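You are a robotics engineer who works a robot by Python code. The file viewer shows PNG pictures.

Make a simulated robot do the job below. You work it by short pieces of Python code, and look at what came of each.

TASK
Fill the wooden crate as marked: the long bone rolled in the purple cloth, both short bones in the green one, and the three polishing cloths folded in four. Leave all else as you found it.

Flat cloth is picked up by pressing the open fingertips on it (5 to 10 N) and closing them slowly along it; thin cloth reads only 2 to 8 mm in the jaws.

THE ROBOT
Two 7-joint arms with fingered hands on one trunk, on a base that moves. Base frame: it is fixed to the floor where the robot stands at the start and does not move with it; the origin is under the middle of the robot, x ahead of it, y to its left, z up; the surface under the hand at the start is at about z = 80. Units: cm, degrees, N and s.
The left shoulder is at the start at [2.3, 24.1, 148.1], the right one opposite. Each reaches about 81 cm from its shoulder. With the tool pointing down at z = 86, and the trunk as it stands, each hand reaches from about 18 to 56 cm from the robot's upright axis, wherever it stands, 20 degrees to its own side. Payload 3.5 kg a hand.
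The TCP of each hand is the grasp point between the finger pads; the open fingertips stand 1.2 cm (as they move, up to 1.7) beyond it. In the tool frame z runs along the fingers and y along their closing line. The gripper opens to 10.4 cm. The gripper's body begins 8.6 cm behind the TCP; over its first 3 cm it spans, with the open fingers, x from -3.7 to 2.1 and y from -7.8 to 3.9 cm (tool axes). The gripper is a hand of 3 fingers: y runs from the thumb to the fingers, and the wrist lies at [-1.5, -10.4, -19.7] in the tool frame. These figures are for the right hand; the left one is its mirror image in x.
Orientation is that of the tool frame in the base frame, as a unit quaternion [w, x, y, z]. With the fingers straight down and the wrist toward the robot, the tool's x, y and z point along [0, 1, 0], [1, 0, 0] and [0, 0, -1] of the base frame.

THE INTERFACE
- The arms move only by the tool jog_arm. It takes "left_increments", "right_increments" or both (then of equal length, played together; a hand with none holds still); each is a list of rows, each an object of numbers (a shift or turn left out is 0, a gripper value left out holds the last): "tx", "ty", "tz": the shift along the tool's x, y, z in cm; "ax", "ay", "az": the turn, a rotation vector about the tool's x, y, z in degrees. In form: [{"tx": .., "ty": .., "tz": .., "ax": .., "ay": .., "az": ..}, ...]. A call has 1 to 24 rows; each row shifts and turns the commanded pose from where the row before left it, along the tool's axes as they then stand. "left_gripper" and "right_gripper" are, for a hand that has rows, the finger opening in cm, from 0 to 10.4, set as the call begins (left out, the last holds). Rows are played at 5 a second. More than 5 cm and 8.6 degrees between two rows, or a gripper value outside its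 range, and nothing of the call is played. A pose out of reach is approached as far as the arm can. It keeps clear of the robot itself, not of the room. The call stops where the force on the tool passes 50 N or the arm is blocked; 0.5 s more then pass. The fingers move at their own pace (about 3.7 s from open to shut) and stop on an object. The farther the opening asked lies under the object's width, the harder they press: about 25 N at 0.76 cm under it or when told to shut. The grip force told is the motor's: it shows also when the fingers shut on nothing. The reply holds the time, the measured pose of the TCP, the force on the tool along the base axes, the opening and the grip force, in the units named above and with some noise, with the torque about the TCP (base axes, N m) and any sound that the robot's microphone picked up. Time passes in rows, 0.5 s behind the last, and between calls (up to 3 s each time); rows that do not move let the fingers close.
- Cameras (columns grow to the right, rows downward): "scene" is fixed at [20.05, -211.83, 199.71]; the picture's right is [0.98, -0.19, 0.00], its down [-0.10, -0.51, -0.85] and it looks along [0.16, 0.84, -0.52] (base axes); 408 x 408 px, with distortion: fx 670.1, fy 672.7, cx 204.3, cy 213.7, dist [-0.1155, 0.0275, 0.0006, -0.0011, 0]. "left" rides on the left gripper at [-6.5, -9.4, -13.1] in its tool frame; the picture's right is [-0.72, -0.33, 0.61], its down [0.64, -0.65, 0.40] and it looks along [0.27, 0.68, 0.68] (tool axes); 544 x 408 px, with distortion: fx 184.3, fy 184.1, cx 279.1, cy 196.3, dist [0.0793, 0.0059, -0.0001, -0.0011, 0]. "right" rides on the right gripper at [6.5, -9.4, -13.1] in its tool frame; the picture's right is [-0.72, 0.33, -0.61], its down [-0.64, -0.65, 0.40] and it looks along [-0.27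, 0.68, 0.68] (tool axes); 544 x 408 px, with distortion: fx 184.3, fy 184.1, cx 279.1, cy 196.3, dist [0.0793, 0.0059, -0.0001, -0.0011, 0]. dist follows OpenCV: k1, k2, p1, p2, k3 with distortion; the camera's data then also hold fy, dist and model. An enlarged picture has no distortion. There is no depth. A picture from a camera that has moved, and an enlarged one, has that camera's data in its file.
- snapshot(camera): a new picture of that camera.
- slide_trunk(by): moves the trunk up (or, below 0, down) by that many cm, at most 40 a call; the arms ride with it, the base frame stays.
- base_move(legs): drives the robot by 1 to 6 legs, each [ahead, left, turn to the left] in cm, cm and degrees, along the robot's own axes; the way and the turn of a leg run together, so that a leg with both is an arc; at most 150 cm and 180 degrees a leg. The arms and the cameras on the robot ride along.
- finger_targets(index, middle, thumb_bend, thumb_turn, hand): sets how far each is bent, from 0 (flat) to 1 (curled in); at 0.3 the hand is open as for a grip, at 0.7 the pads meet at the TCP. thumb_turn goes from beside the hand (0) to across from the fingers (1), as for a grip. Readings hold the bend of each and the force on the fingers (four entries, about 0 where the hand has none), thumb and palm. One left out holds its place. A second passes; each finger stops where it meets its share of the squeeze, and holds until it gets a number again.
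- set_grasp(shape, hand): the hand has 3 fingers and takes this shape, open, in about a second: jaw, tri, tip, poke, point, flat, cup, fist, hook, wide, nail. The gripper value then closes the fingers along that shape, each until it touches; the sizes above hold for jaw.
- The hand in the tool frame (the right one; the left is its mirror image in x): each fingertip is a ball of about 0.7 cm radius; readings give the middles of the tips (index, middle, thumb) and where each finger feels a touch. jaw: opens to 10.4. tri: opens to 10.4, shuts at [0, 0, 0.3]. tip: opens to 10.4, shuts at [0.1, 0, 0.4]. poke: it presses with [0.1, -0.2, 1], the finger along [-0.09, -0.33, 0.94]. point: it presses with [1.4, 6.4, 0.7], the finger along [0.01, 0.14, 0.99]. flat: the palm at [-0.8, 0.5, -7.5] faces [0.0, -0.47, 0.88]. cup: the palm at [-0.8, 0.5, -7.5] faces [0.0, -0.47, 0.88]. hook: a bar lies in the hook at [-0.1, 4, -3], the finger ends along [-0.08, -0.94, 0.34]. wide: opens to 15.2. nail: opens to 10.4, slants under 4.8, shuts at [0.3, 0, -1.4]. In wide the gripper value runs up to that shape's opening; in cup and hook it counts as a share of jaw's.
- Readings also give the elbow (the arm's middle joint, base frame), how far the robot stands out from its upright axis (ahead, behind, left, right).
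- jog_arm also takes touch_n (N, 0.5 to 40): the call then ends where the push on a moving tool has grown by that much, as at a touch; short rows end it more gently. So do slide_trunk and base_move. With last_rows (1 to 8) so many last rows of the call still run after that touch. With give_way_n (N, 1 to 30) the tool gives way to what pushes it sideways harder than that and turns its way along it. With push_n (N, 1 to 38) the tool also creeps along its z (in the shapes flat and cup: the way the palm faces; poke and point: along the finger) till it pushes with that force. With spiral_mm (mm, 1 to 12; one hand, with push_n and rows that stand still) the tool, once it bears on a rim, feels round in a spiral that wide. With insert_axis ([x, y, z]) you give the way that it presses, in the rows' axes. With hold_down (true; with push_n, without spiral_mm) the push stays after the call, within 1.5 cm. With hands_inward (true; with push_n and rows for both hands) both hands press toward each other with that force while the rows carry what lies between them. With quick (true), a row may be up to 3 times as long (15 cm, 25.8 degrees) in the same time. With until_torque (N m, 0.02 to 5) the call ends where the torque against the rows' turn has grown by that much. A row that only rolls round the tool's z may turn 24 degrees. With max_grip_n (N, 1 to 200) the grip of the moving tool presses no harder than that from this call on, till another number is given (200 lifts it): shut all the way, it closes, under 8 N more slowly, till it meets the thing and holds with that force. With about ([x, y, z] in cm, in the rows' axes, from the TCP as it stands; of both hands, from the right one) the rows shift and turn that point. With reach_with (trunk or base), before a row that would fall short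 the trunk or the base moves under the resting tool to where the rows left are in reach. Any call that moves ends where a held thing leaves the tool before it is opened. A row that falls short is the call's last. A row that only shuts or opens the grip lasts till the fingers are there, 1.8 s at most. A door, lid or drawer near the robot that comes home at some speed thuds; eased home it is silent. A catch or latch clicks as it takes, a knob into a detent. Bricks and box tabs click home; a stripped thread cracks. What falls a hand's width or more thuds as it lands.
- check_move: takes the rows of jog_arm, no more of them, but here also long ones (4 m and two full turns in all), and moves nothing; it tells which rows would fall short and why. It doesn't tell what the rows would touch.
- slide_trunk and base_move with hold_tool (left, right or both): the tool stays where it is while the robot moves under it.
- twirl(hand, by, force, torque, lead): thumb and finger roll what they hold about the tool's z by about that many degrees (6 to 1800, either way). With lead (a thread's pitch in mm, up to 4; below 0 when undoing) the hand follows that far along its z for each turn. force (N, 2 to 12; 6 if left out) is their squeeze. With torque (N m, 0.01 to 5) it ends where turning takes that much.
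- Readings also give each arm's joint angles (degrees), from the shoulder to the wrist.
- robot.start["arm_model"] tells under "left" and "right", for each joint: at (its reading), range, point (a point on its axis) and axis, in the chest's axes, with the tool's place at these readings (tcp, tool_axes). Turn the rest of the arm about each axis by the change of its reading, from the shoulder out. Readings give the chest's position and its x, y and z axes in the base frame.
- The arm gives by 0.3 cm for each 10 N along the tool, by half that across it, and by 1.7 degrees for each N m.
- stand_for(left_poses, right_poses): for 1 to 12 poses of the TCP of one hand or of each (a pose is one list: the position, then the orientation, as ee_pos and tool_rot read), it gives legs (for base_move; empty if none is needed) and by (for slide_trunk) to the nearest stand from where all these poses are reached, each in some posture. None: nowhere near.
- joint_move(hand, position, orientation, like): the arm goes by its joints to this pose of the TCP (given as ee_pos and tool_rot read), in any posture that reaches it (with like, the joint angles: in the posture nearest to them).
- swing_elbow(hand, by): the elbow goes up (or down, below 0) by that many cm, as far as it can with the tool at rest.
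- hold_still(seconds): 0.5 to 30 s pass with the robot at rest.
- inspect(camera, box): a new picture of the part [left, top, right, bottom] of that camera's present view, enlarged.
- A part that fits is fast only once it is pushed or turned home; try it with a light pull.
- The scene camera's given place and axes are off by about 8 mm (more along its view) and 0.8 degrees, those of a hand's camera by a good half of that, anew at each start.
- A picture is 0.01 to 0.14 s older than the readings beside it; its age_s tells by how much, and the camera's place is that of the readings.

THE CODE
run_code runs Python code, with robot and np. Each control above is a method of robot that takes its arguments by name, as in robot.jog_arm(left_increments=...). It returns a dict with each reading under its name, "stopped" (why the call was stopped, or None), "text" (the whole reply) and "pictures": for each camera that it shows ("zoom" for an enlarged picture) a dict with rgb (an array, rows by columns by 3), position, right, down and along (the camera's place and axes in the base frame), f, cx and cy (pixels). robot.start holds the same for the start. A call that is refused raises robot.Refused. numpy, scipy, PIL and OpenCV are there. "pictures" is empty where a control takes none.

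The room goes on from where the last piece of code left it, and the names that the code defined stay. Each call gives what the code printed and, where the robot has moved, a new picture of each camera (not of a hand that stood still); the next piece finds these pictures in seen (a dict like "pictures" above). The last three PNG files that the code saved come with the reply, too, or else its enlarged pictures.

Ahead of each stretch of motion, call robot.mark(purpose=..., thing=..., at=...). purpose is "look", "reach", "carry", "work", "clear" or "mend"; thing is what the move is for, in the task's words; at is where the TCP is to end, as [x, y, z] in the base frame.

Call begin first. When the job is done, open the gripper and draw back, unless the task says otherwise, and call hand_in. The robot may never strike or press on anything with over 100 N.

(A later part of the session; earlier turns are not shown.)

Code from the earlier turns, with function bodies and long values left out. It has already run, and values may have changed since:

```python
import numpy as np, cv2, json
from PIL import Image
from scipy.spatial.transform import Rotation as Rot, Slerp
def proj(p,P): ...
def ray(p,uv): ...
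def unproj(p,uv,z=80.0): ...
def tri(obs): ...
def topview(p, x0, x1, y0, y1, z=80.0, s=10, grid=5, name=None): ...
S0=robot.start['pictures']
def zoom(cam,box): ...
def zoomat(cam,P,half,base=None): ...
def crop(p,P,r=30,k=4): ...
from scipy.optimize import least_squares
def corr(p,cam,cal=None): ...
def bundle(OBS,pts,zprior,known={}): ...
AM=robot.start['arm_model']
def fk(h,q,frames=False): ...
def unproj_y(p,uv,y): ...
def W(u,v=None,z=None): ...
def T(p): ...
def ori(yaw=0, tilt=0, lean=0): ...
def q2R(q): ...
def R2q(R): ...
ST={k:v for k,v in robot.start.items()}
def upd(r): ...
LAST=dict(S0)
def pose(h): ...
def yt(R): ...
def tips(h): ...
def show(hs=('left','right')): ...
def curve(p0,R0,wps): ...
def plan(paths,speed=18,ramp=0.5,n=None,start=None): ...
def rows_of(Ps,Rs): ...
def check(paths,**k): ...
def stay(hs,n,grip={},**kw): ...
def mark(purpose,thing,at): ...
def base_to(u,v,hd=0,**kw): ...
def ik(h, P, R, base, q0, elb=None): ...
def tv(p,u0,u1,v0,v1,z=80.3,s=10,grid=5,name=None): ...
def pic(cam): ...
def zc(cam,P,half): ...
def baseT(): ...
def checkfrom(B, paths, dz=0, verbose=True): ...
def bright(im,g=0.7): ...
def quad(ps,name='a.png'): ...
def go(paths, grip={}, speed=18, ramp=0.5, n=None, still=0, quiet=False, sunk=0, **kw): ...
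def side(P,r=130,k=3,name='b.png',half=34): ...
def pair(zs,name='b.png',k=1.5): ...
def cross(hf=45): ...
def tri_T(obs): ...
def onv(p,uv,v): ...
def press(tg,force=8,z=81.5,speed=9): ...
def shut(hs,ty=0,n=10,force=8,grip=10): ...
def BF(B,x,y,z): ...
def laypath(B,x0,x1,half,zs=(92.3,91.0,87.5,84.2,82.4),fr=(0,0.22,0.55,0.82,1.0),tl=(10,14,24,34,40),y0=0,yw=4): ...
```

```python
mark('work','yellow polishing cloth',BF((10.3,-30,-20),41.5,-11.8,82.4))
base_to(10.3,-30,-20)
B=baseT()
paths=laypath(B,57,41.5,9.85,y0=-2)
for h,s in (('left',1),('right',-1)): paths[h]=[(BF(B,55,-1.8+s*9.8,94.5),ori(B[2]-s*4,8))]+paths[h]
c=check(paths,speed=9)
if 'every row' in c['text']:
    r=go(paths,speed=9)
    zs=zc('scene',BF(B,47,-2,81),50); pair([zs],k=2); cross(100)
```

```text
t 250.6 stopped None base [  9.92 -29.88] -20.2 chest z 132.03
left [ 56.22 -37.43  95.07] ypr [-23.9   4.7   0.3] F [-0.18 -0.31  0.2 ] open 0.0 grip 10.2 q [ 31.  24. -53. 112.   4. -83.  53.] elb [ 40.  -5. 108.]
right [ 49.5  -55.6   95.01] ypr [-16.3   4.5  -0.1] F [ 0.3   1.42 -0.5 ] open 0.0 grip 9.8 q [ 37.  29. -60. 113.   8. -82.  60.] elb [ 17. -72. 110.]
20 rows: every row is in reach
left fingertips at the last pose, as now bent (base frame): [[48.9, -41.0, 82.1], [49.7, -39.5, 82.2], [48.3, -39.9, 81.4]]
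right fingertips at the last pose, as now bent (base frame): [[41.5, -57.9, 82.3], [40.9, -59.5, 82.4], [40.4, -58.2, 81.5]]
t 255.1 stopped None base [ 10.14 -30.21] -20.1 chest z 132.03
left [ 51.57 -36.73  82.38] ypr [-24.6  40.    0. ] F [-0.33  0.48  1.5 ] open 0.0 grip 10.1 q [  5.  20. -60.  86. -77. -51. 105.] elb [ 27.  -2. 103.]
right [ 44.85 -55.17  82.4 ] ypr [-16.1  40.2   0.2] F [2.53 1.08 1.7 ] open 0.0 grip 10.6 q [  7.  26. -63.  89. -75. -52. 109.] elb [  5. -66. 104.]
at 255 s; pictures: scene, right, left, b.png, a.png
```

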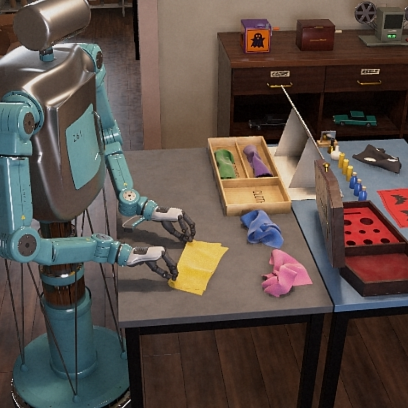

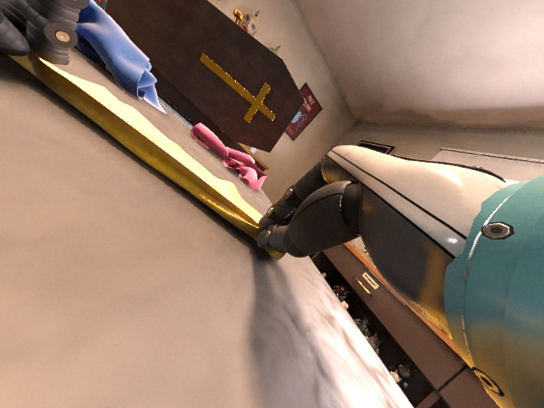

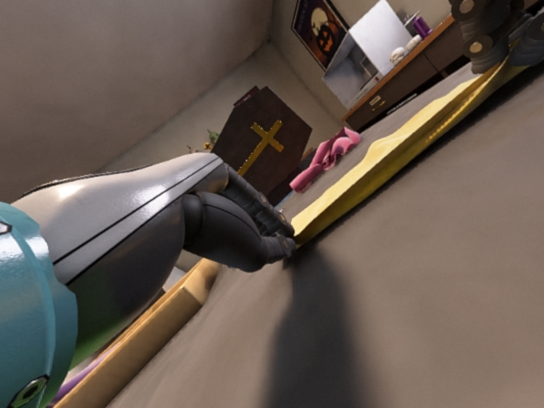

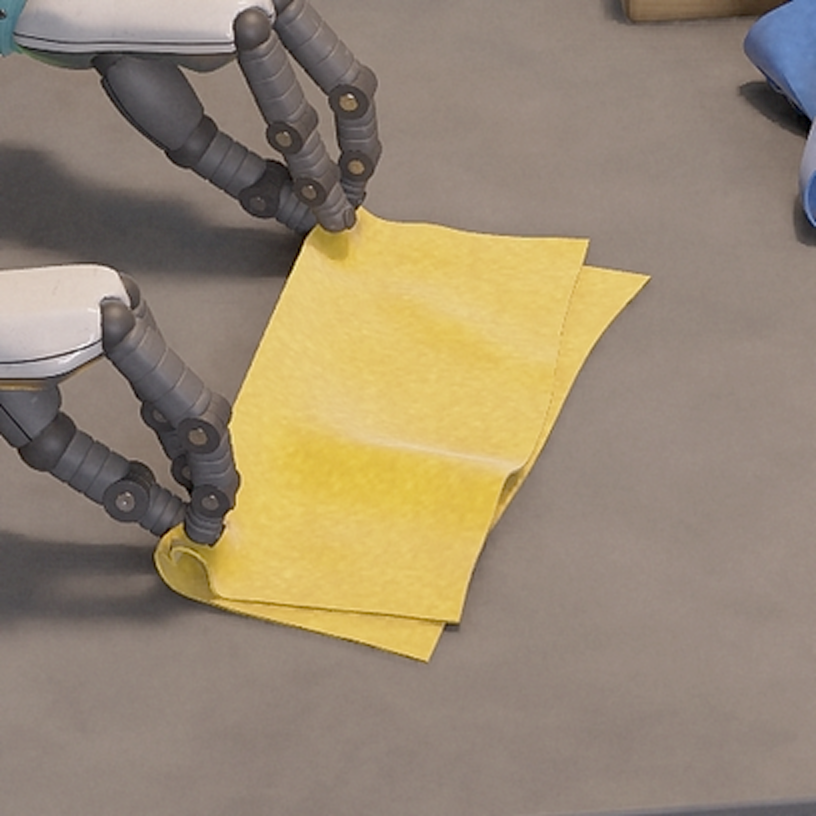

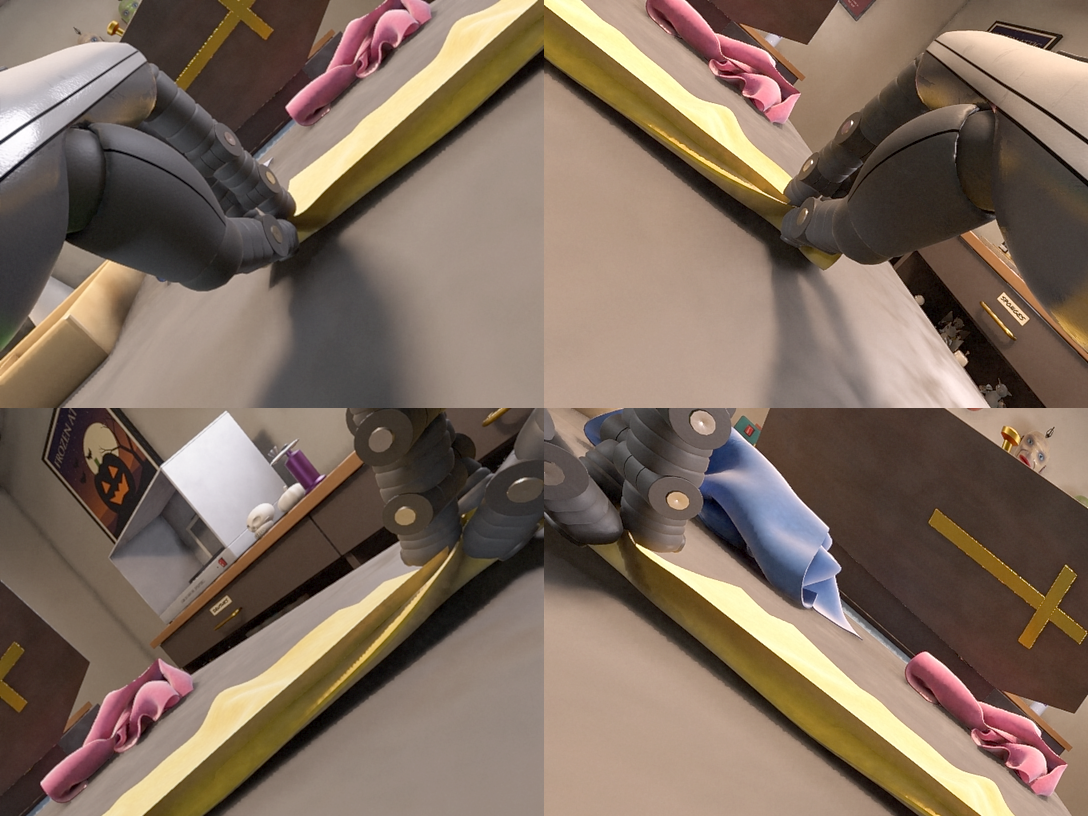

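```python
def letgo2(B,after,op=2.0,grip=None):
    f=np.array([np.cos(np.radians(B[2])),np.sin(np.radians(B[2])),0])
    P={h:T(pose(h)[0]) for h in after}
    go({h:[(P[h]-f*0.6+[0,0,0.55],None)] for h in P},grip={h:op for h in P},n=4,ramp=0,quiet=True)
    return go({h:[(P[h]-f*2.8+[0,0,1.2],None),(P[h]-f*3.5+[0,0,5],ori(yt(pose(h)[1])[0],32))]+after[h] for h in P},grip=grip or {},speed=16)
mark('clear','yellow polishing cloth',BF(B,42,-26,96))
r=letgo2(B,{'left':[(BF(B,44,6,91),ori(B[2]-45,12)),(BF(B,47,-2,88.5),ori(B[2]-90,0))],'right':[(BF(B,40,-19,92),ori(B[2]+10,18)),(BF(B,42,-28,96),ori(B[2]+20,8))]})
pl=pic('left');pr=pic('right');zs=zc('scene',BF(B,47,-2,81),50)
Image.fromarray(np.hstack([tv(zs,38,70,-66,-30,z=80.5,s=14,grid=2),tv(pl,38,70,-66,-30,z=80.5,s=14,grid=2)])).save('a.png'); pair([zs],k=2)
```

```text
t 262.0 stopped None base [ 10.14 -30.21] -20.1 chest z 132.04
left [ 53.38 -48.02  88.47] ypr [-109.9   -0.1   -0.1] F [-0.14  0.59  0.  ] open 1.91 grip 0.1 q [ 67.  13. -94.  62. 101. -43. -53.] elb [ 49. -15. 118.]
right [ 39.62 -70.6   96.02] ypr [-0.4  8.  -0.3] F [0.48 0.33 0.  ] open 2.07 grip 0.1 q [ 29.  72. -56. 123.  27. -40.  48.] elb [  2. -83. 122.]
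at 262 s; pictures: scene, right, left, a.png, b.png
```

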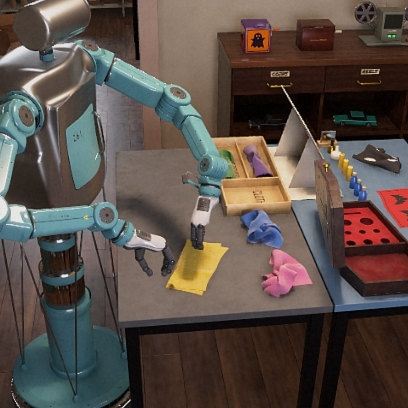

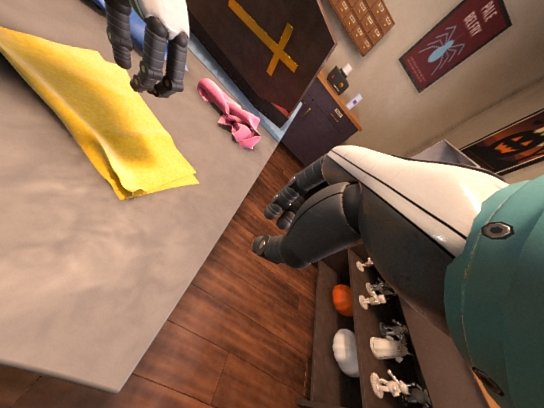

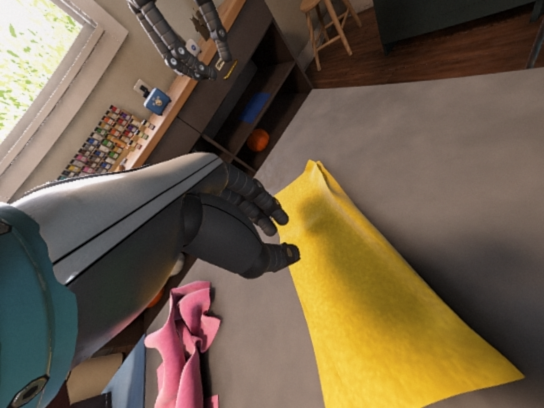

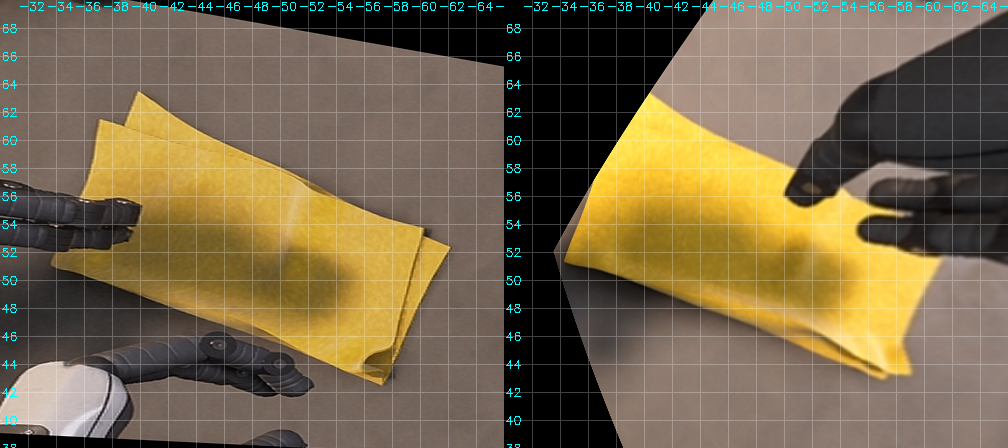

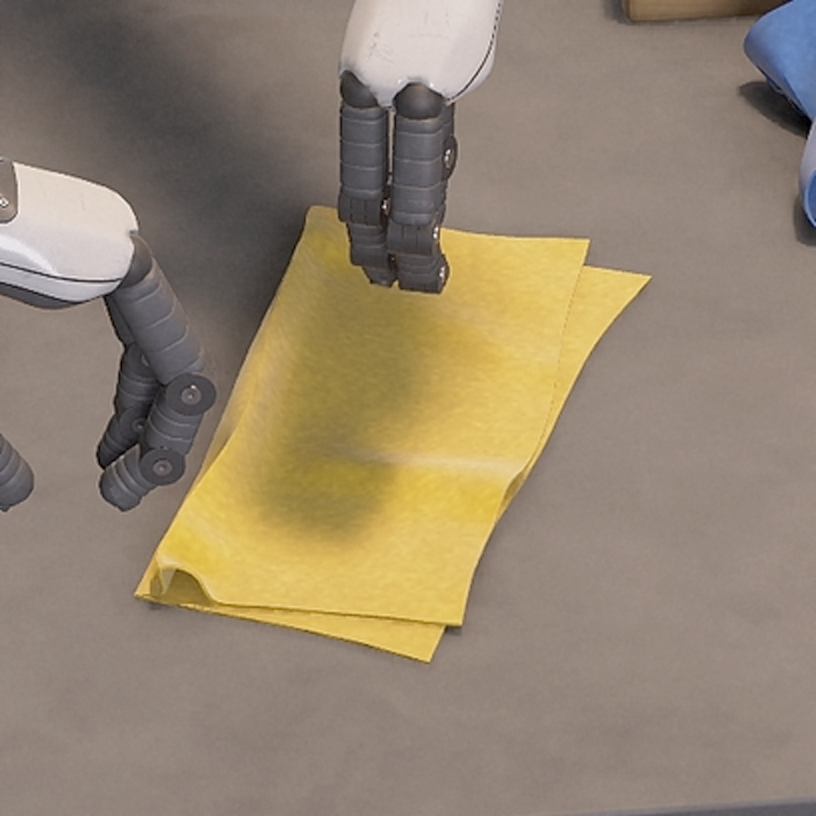

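```python
mark('reach','yellow polishing cloth',[52.4,-47.7,81.4])
r=go({'left':[([52.5,-47.7,85],ori(-111,-0.8))]},grip={'left':5.6},n=5,quiet=True)
press({'left':([52.4,-47.65],ori(-111,-0.8))},z=81.7)
mark('work','yellow polishing cloth',[52.4,-47.7,81.3])
shut(['left'],n=12)
zs=zc('scene',[52,-48,81],50); pair([zs,zc('right',[52,-48,81],60)],k=1.7); pair([zc('left',[52,-48,81],100)],'a.png',k=1.7)
```

```text
t 265.8 stopped None base [ 10.14 -30.21] -20.1 chest z 132.05
left [ 52.43 -47.74  81.3 ] ypr [-111.4   -0.1   -0.2] F [-0.13  1.9  10.3 ] open 5.52 grip 0.0 q [ 57.   5. -89.  45. 104. -44. -70.] elb [ 45. -17. 114.]
left [[50.68, -50.66, 80.83], [52.12, -51.29, 80.84], [53.76, -44.45, 80.96]] [0.1, 0.1, 0.0, 0.1, 0.1, 0.0]
t 270.8 stopped None base [ 10.14 -30.21] -20.1 chest z 132.05
left [ 52.41 -47.7   81.33] ypr [-111.4   -0.7   -0.2] F [-1.14  0.52  7.3 ] open 0.0 grip 10.4 q [ 58.   5. -89.  46. 103. -44. -68.] elb [ 45. -17. 114.]
left gaps [1.39 1.45] mid -0.45
at 271 s; pictures: scene, left, b.png, a.png
```

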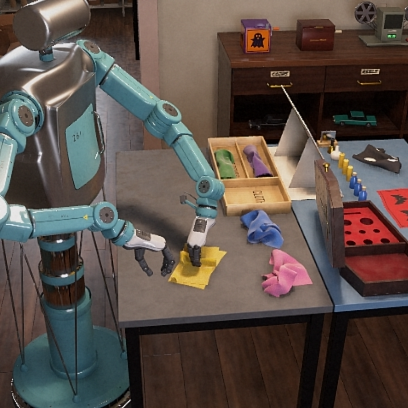

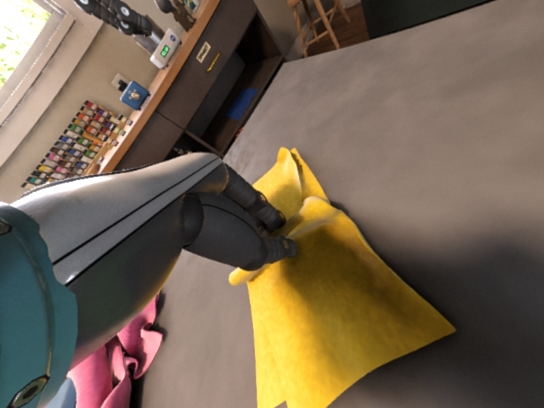

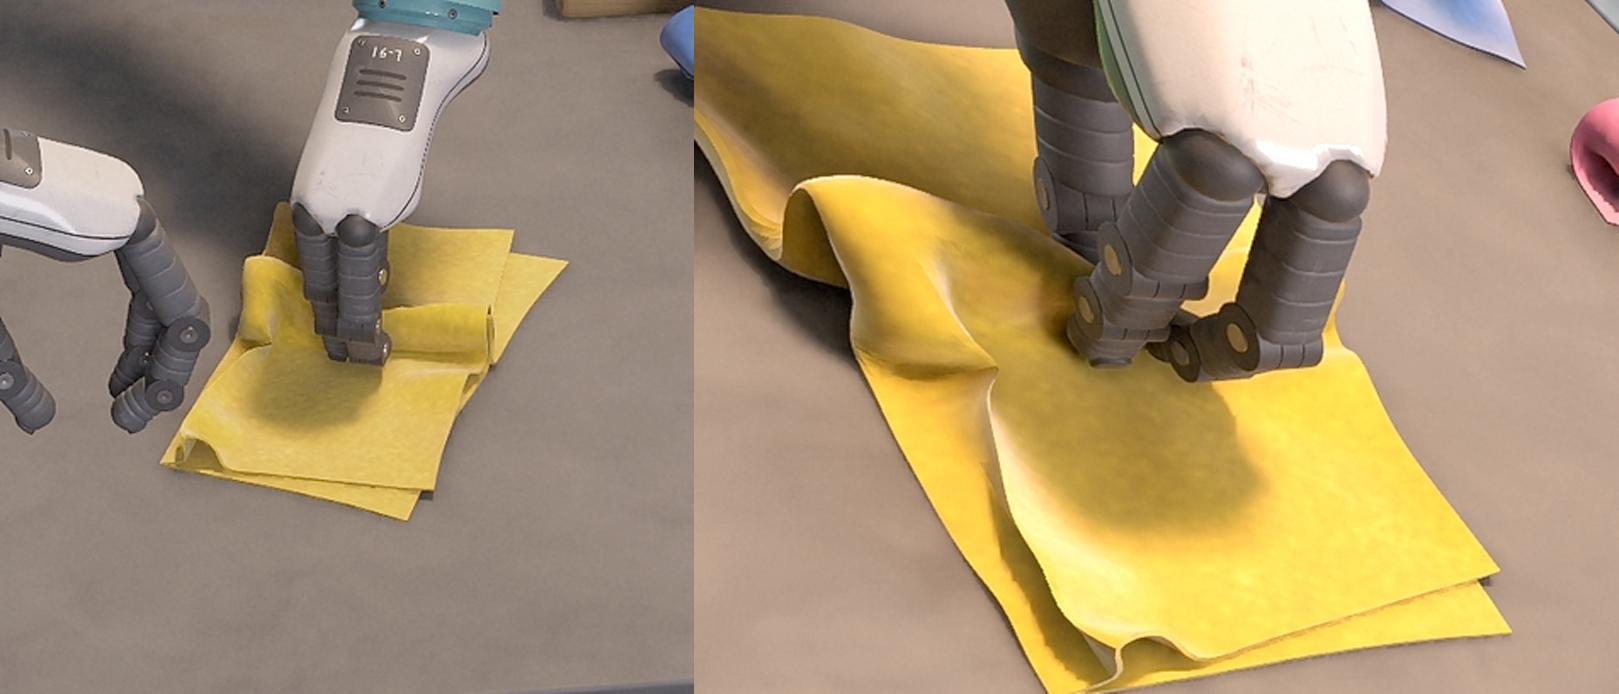

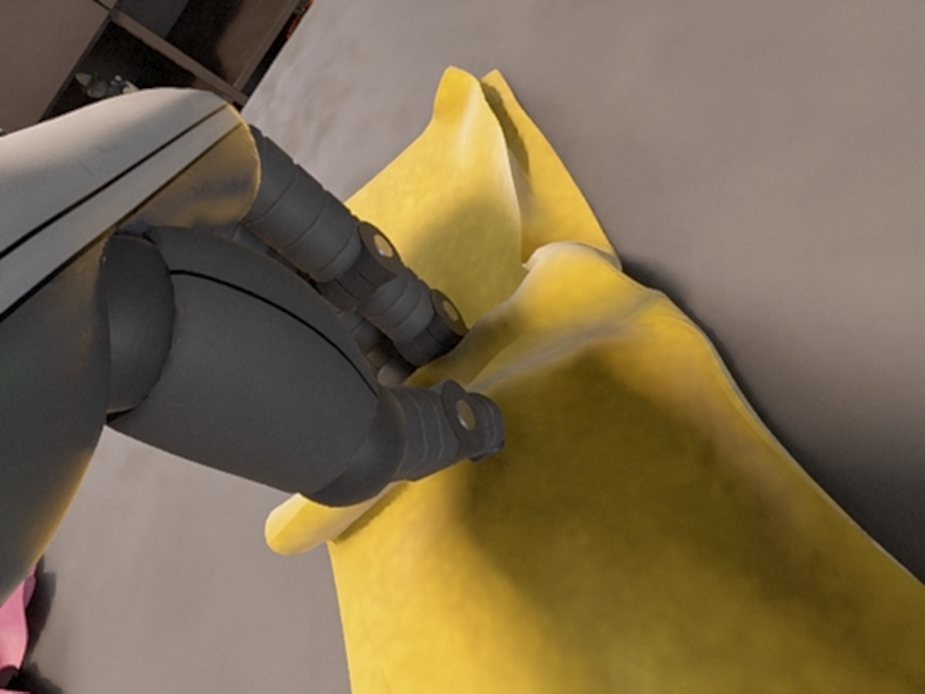

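```python
mark('carry','yellow polishing cloth',[72,-12.4,83.5])
r=go({'left':[([52.4,-47.7,87],ori(-111,0)),([52.8,-46.5,94],ori(-108,0)),([60,-32,98.5],ori(-55,4)),([68,-18,99],ori(-10,8))]},speed=12,sunk=0.45)
print(ST['left_fingertips'])
zs=zc('scene',[68,-18,93],36); pair([zs,zc('right',[68,-18,93],40)],k=1.7); pair([zc('left',[68,-18,93],100)],'a.png',k=1.7)
```

```text
t 278.1 stopped None base [ 10.14 -30.21] -20.1 chest z 132.08
left [ 67.91 -17.95  99.13] ypr [-9.9  7.8 -0. ] F [-0.52  0.26 -0.1 ] open 0.0 grip 9.7 q [ 60.  63. -80. 113.  25. -62.  77.] elb [ 44.  11. 124.]
[[-0.52, 0.23, 0.41], [1.09, 0.29, 0.43], [0.05, -1.16, 0.47]]
at 280 s; pictures: scene, left, b.png, a.png
```

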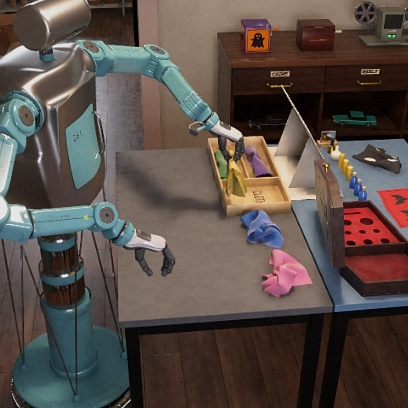

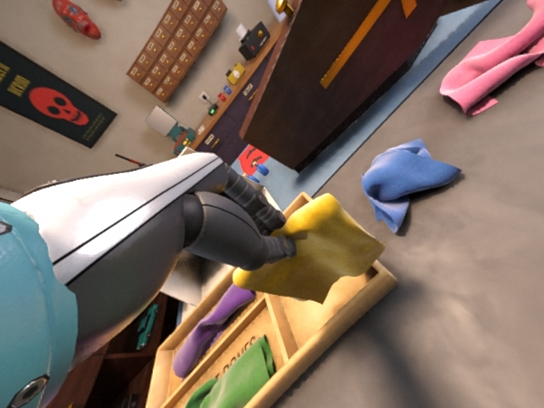

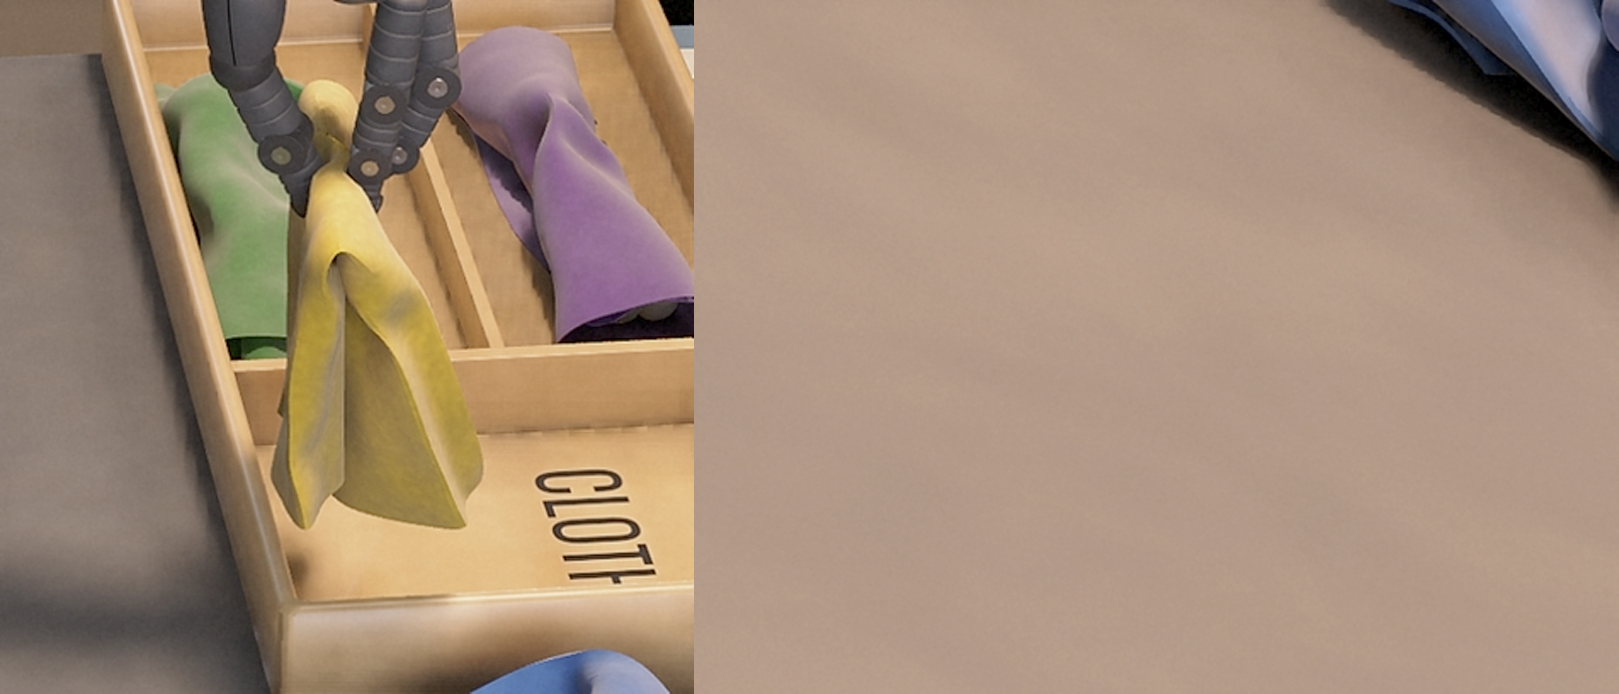

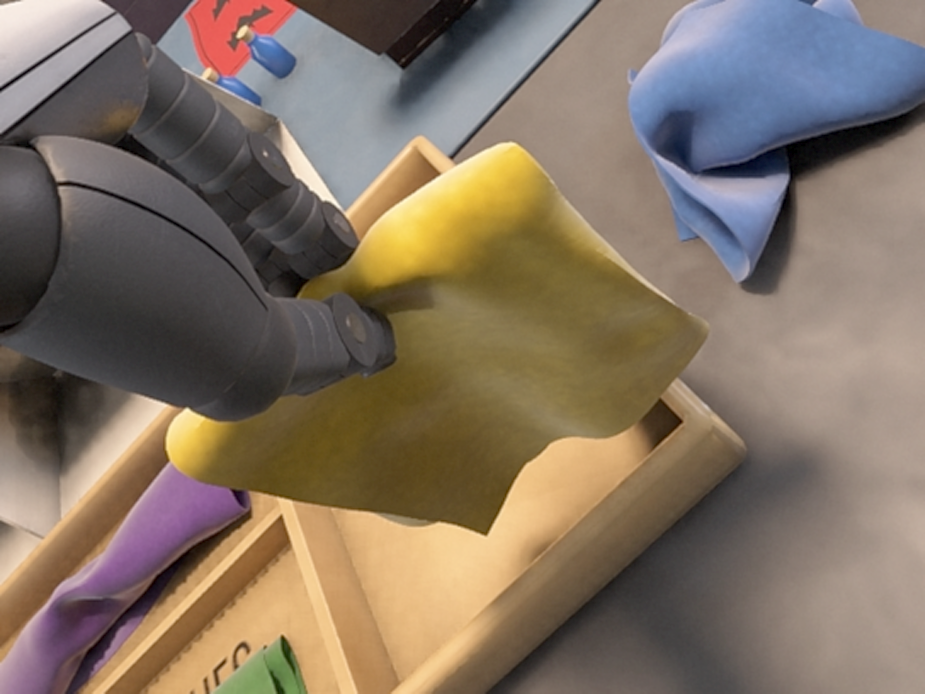

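```python
paths={'left':[([76,-13,98],ori(0,12)),([79.3,-12.4,96],ori(0,14)),([80.5,-12.4,93.2],ori(0,18))]}
c=check(paths,speed=9)
r=go(paths,speed=9)
zs=zc('scene',[80,-12,88],36); pair([zs,zc('left',[81,-13,86],100)],k=1.7)
```

```text
12 rows: every row is in reach
left fingertips at the last pose, as now bent (base frame): [[79.8, -18.4, 93.0], [79.9, -16.8, 93.0], [78.4, -17.7, 92.5]]
t 282.2 stopped None base [ 10.14 -30.21] -20.1 chest z 132.0
left [ 80.49 -12.34  93.28] ypr [ 0.1 18.2 -0. ] F [-0.05  0.7   0.6 ] open 0.0 grip 10.1 q [ 55.  53. -78.  80.   9. -44.  86.] elb [ 45.   6. 120.]
at 282 s; pictures: scene, left, b.png
```

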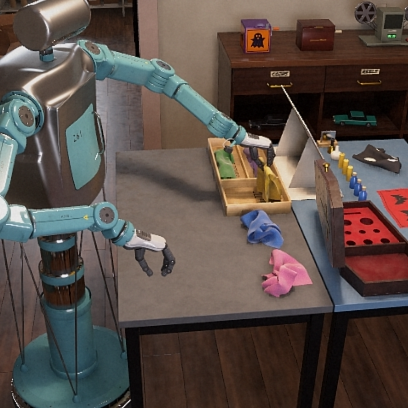

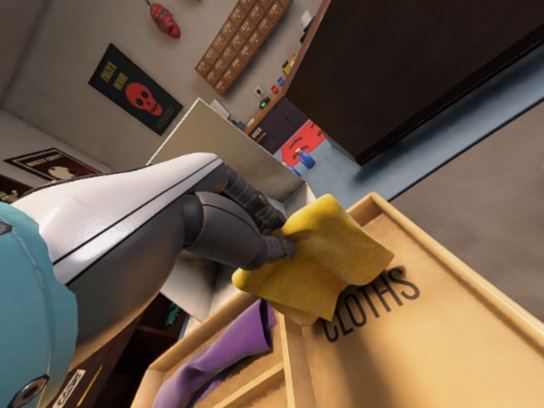

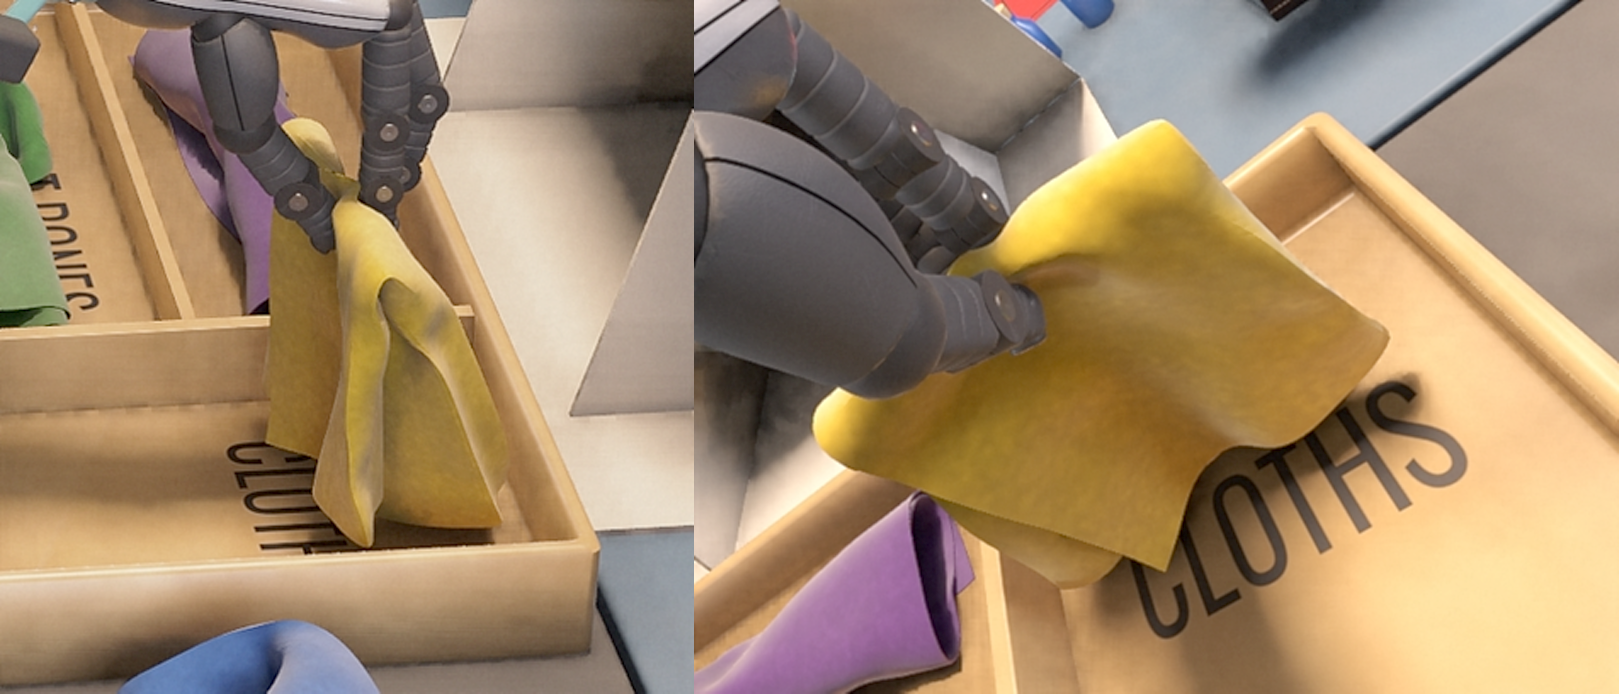

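```python
paths={'left':[([83.3,-12.4,92.2],ori(0,20)),([83.0,-12.4,91.0],ori(0,24)),([80,-12.4,90.1],ori(0,27)),([76.6,-12.4,87.5],ori(0,31)),([73.8,-12.4,84.9],ori(0,35)),([72.2,-12.4,83.4],ori(0,38))]}
c=check(paths,speed=7)
if 'every row' in c['text']:
    r=go(paths,speed=7)
    zs=zc('scene',[77,-12,84],34); pair([zs,zc('left',[77,-13,83],120)],k=1.7)
```

```text
16 rows: every row is in reach
left fingertips at the last pose, as now bent (base frame): [[71.6, -17.9, 83.3], [71.7, -16.3, 83.3], [70.5, -17.2, 82.4]]
t 286.3 stopped None base [ 10.14 -30.21] -20.1 chest z 132.07
left [ 72.16 -12.37  83.47] ypr [-0.1 37.9  0.1] F [0.42 1.13 0.7 ] open 0.0 grip 10.0 q [ 30.  45. -75.  76. -47. -57. 127.] elb [ 39.   5. 112.]
at 286 s; pictures: scene, left, b.png
```

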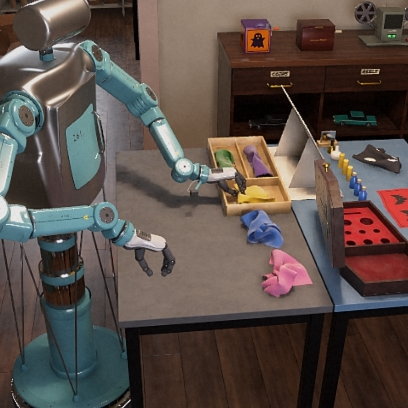

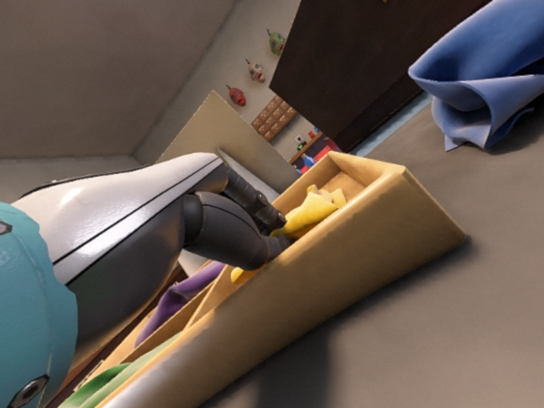

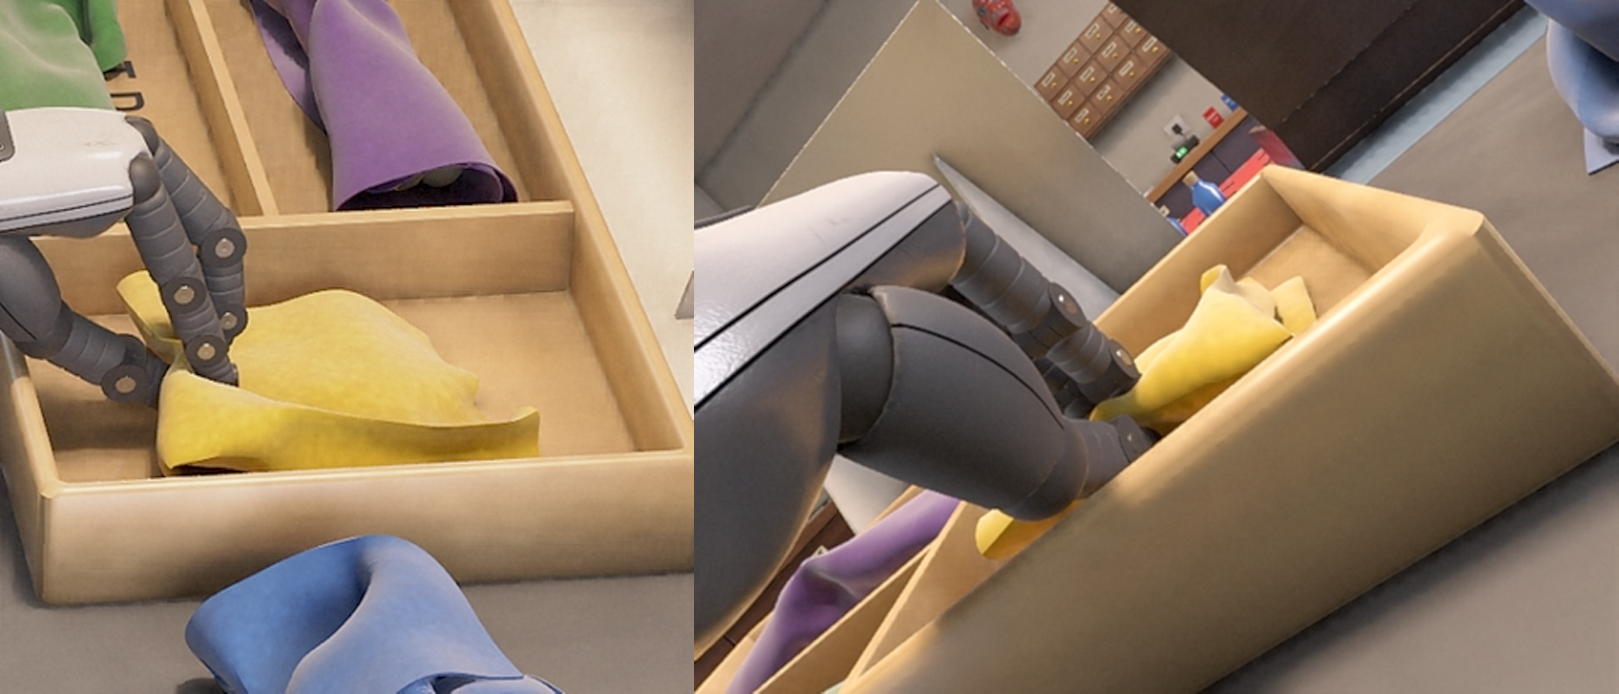

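```python
mark('clear','yellow polishing cloth',[70,-14,93])
pL=T(pose('left')[0])
go({'left':[(pL+[-0.4,0,0.5],ori(0,36))]},grip={'left':2.0},n=4,ramp=0,quiet=True)
r=go({'left':[(pL+[-1.8,0,2.2],ori(0,33)),(pL+[-2.5,0,6],ori(0,22)),([71,-17,94],ori(-15,0))]},speed=14)
zs=zc('scene',[77,-12,84],34); zl=zc('left',[77,-13,82],100); pair([zs,zl],k=1.7)
Image.fromarray(np.hstack([tv(pic('left'),62,90,-26,0,z=81.5,s=18,grid=2),tv(zs,62,90,-26,0,z=81.5,s=18,grid=2)])).save('a.png')
```

```text
t 290.3 stopped None base [ 10.14 -30.21] -20.1 chest z 132.0
left [ 70.93 -16.98  94.  ] ypr [-14.8   0.1  -0.1] F [-0.54  0.56  0.1 ] open 1.96 grip 0.0 q [ 58.  58. -78.  96.  38. -51.  59.] elb [ 45.   8. 122.]
at 290 s; pictures: scene, left, b.png, a.png
```

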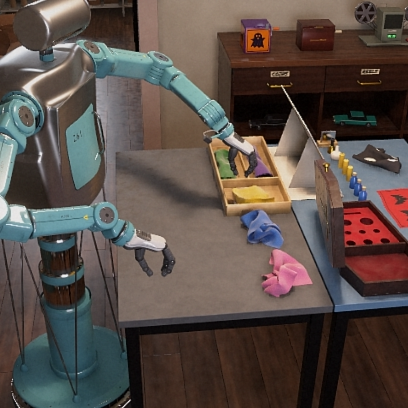

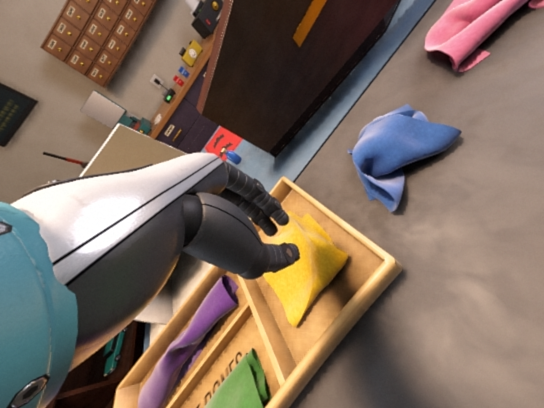

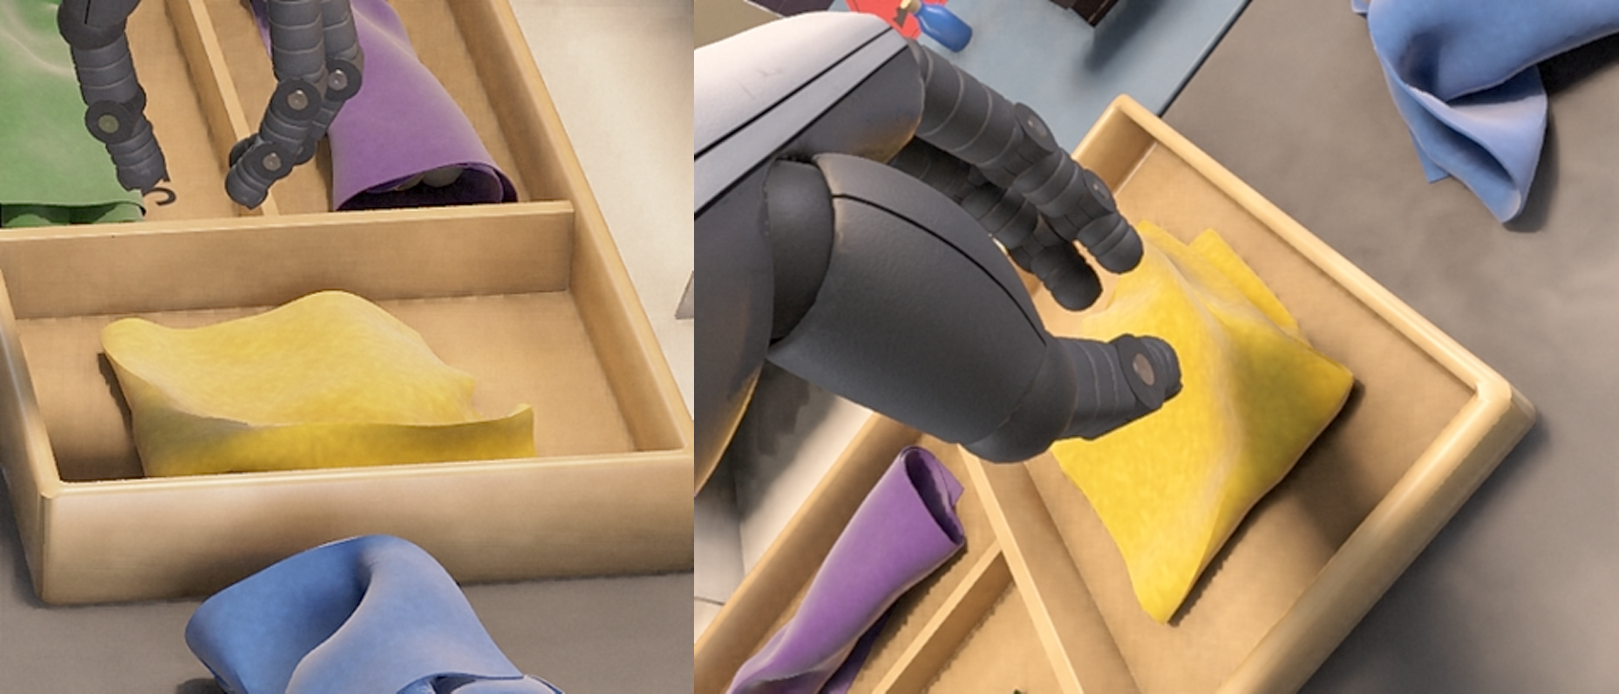

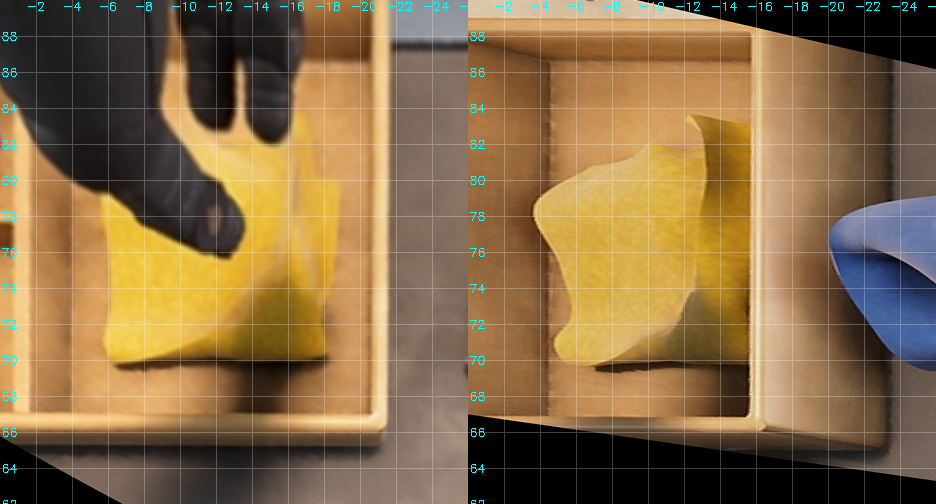

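```python
mark('look','yellow polishing cloth',[84,-1,93])
paths={'left':[([79,-6,95],ori(-40,0)),([85,-1,93],ori(-62,0))]}
c=check(paths)
if 'every row' in c['text']:
    r=go(paths,speed=14)
    zl=zc('left',[77,-11,82],90); pair([zl],k=2.2)
```

```text
11 rows: left hand would fall short: row 8, 9, 10, 11 (row 8: the arm is stretched; short by 1.5 cm and 4.0 degrees; the last pose is in reach with the trunk moved by -20.0 cm; with reach_with the robot looks for a place from which the rows are in reach)
left fingertips at the last pose, as now bent (base frame): [[84.9, -8.7, 92.5], [86.5, -8.0, 92.5], [84.0, -5.3, 92.6]]
at 290 s; pictures: scene
```

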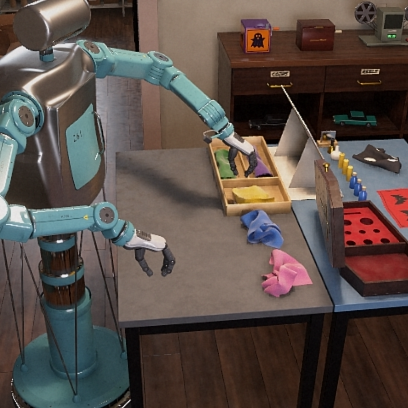

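```python
def ik2(h,P,R,q0=None):
    c=np.array(ST['chest position']);Rc=np.array(ST['chest axes']).T
    Pc=Rc.T@(W(P)-c);Rr=Rc.T@R; rg=np.array(AM[h]['range']); q0=np.clip(np.array(ST[h+'_joint angles'] if q0 is None else q0),rg[:,0]+2.1,rg[:,1]-2.1)
    def f(q):
        p,Tm=fk(h,q); return np.concatenate([p-Pc,np.degrees(Rot.from_matrix(Rr.T@Tm).as_rotvec())*0.3,(q-q0)*0.002])
    s=least_squares(f,q0,bounds=(rg[:,0]+2,rg[:,1]-2)); return s.x,np.linalg.norm(s.fun[:6])
def campic(h,P,R):
    p=LAST[h] if h in LAST else S0[h]; p0,R0=np.array(robot.start[h+'_ee_pos']),q2R(robot.start[h+'_tool_rot']); s=S0[h]; M=R@R0.T
    q={k:v for k,v in s.items() if k!='rgb'}; q['position']=W(P)+M@(s['position']-p0)
    for k in('right','down','along'): q[k]=M@s[k]
    return q
def wrist_d(h,P,R):
    c=np.array(ST['chest position']);Rc=np.array(ST['chest axes']).T; s=1 if h=='left' else -1
    return np.linalg.norm(W(P)+R@[1.51*s,-10.45,-19.73]-(c+Rc@[2,24.05*s,0]))
res=[]
for u in (76,80,84):
 for v in (-8,-4,0,4):
  for yw in (-30,-45,-60,-75,-90):
   for tl in (0,15,30):
    for ln in (0,15,30):
     P_=[u,v,92];R_=ori(yw,tl,ln)
     if wrist_d('left',P_,R_)>55.5: continue
     cp=campic('left',P_,R_); uv=proj(cp,W([[81,-6,82],[71,-6,82],[82,-17,82]])); C=T(cp['position'])
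     if (uv[:,0]>315).all() and (uv[:,0]<535).all() and (uv[:,1]>10).all() and (uv[:,1]<400).all(): res.append((C[0]+C[1]*0.7-C[2]*0.5,P_,(yw,tl,ln),C.round(1),uv.round()))
res.sort(key=lambda x:-x[0])
for x in res[:8]: print(x[1:4],x[4].ravel())
```

```text
([76, 4, 92], (-75, 15, 30), array([61.4, 11.6, 97.4])) [331. 197. 378. 149. 319. 156.]
([80, 4, 92], (-60, 15, 30), array([63.9,  7.6, 97.4])) [358. 169. 452. 107. 349. 111.]
([76, -4, 92], (-90, 15, 30), array([63.9,  7.1, 97.4])) [342. 258. 395. 199. 317. 206.]
([80, 0, 92], (-60, 30, 30), array([63.4,  4.4, 94.3])) [381. 215. 506. 167. 382. 147.]
([80, -4, 92], (-75, 15, 30), array([65.4,  3.6, 97.4])) [361. 234. 458. 176. 338. 171.]
([80, 4, 92], (-60, 0, 30), array([ 64.8,   6. , 100.1])) [335. 156. 416.  96. 316.  97.]
([80, -8, 92], (-90, 0, 30), array([ 67.9,   1.3, 100.1])) [366. 248. 445. 172. 316. 192.]
([80, 4, 92], (-45, 15, 15), array([ 64.8,   5.6, 100.2])) [365. 182. 483. 158. 374. 116.]
at 290 s; pictures: none, as the robot has not moved
```

```python
mark('look','yellow polishing cloth',[80,-1,92.5])
paths={'left':[([80,-1,92.5],ori(-62,18,28))]}
c=check(paths)
if 'every row' in c['text']:
    r=go(paths,speed=16)
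    zl=zc('left',[76,-11,82],75); pair([zl],k=2.2)
```

```text
12 rows: every row is in reach
left fingertips at the last pose, as now bent (base frame): [[80.2, -8.4, 92.4], [81.5, -7.5, 93.2], [79.3, -5.0, 91.7]]
t 293.3 stopped None base [ 10.14 -30.21] -20.1 chest z 132.0
left [80.09 -0.95 92.51] ypr [-61.9  17.9  27.7] F [0.06 0.61 0.7 ] open 1.96 grip 0.1 q [  65.   64. -104.   58.   31.   23.   26.] elb [ 44.  11. 124.]
at 293 s; pictures: scene, left, b.png
```

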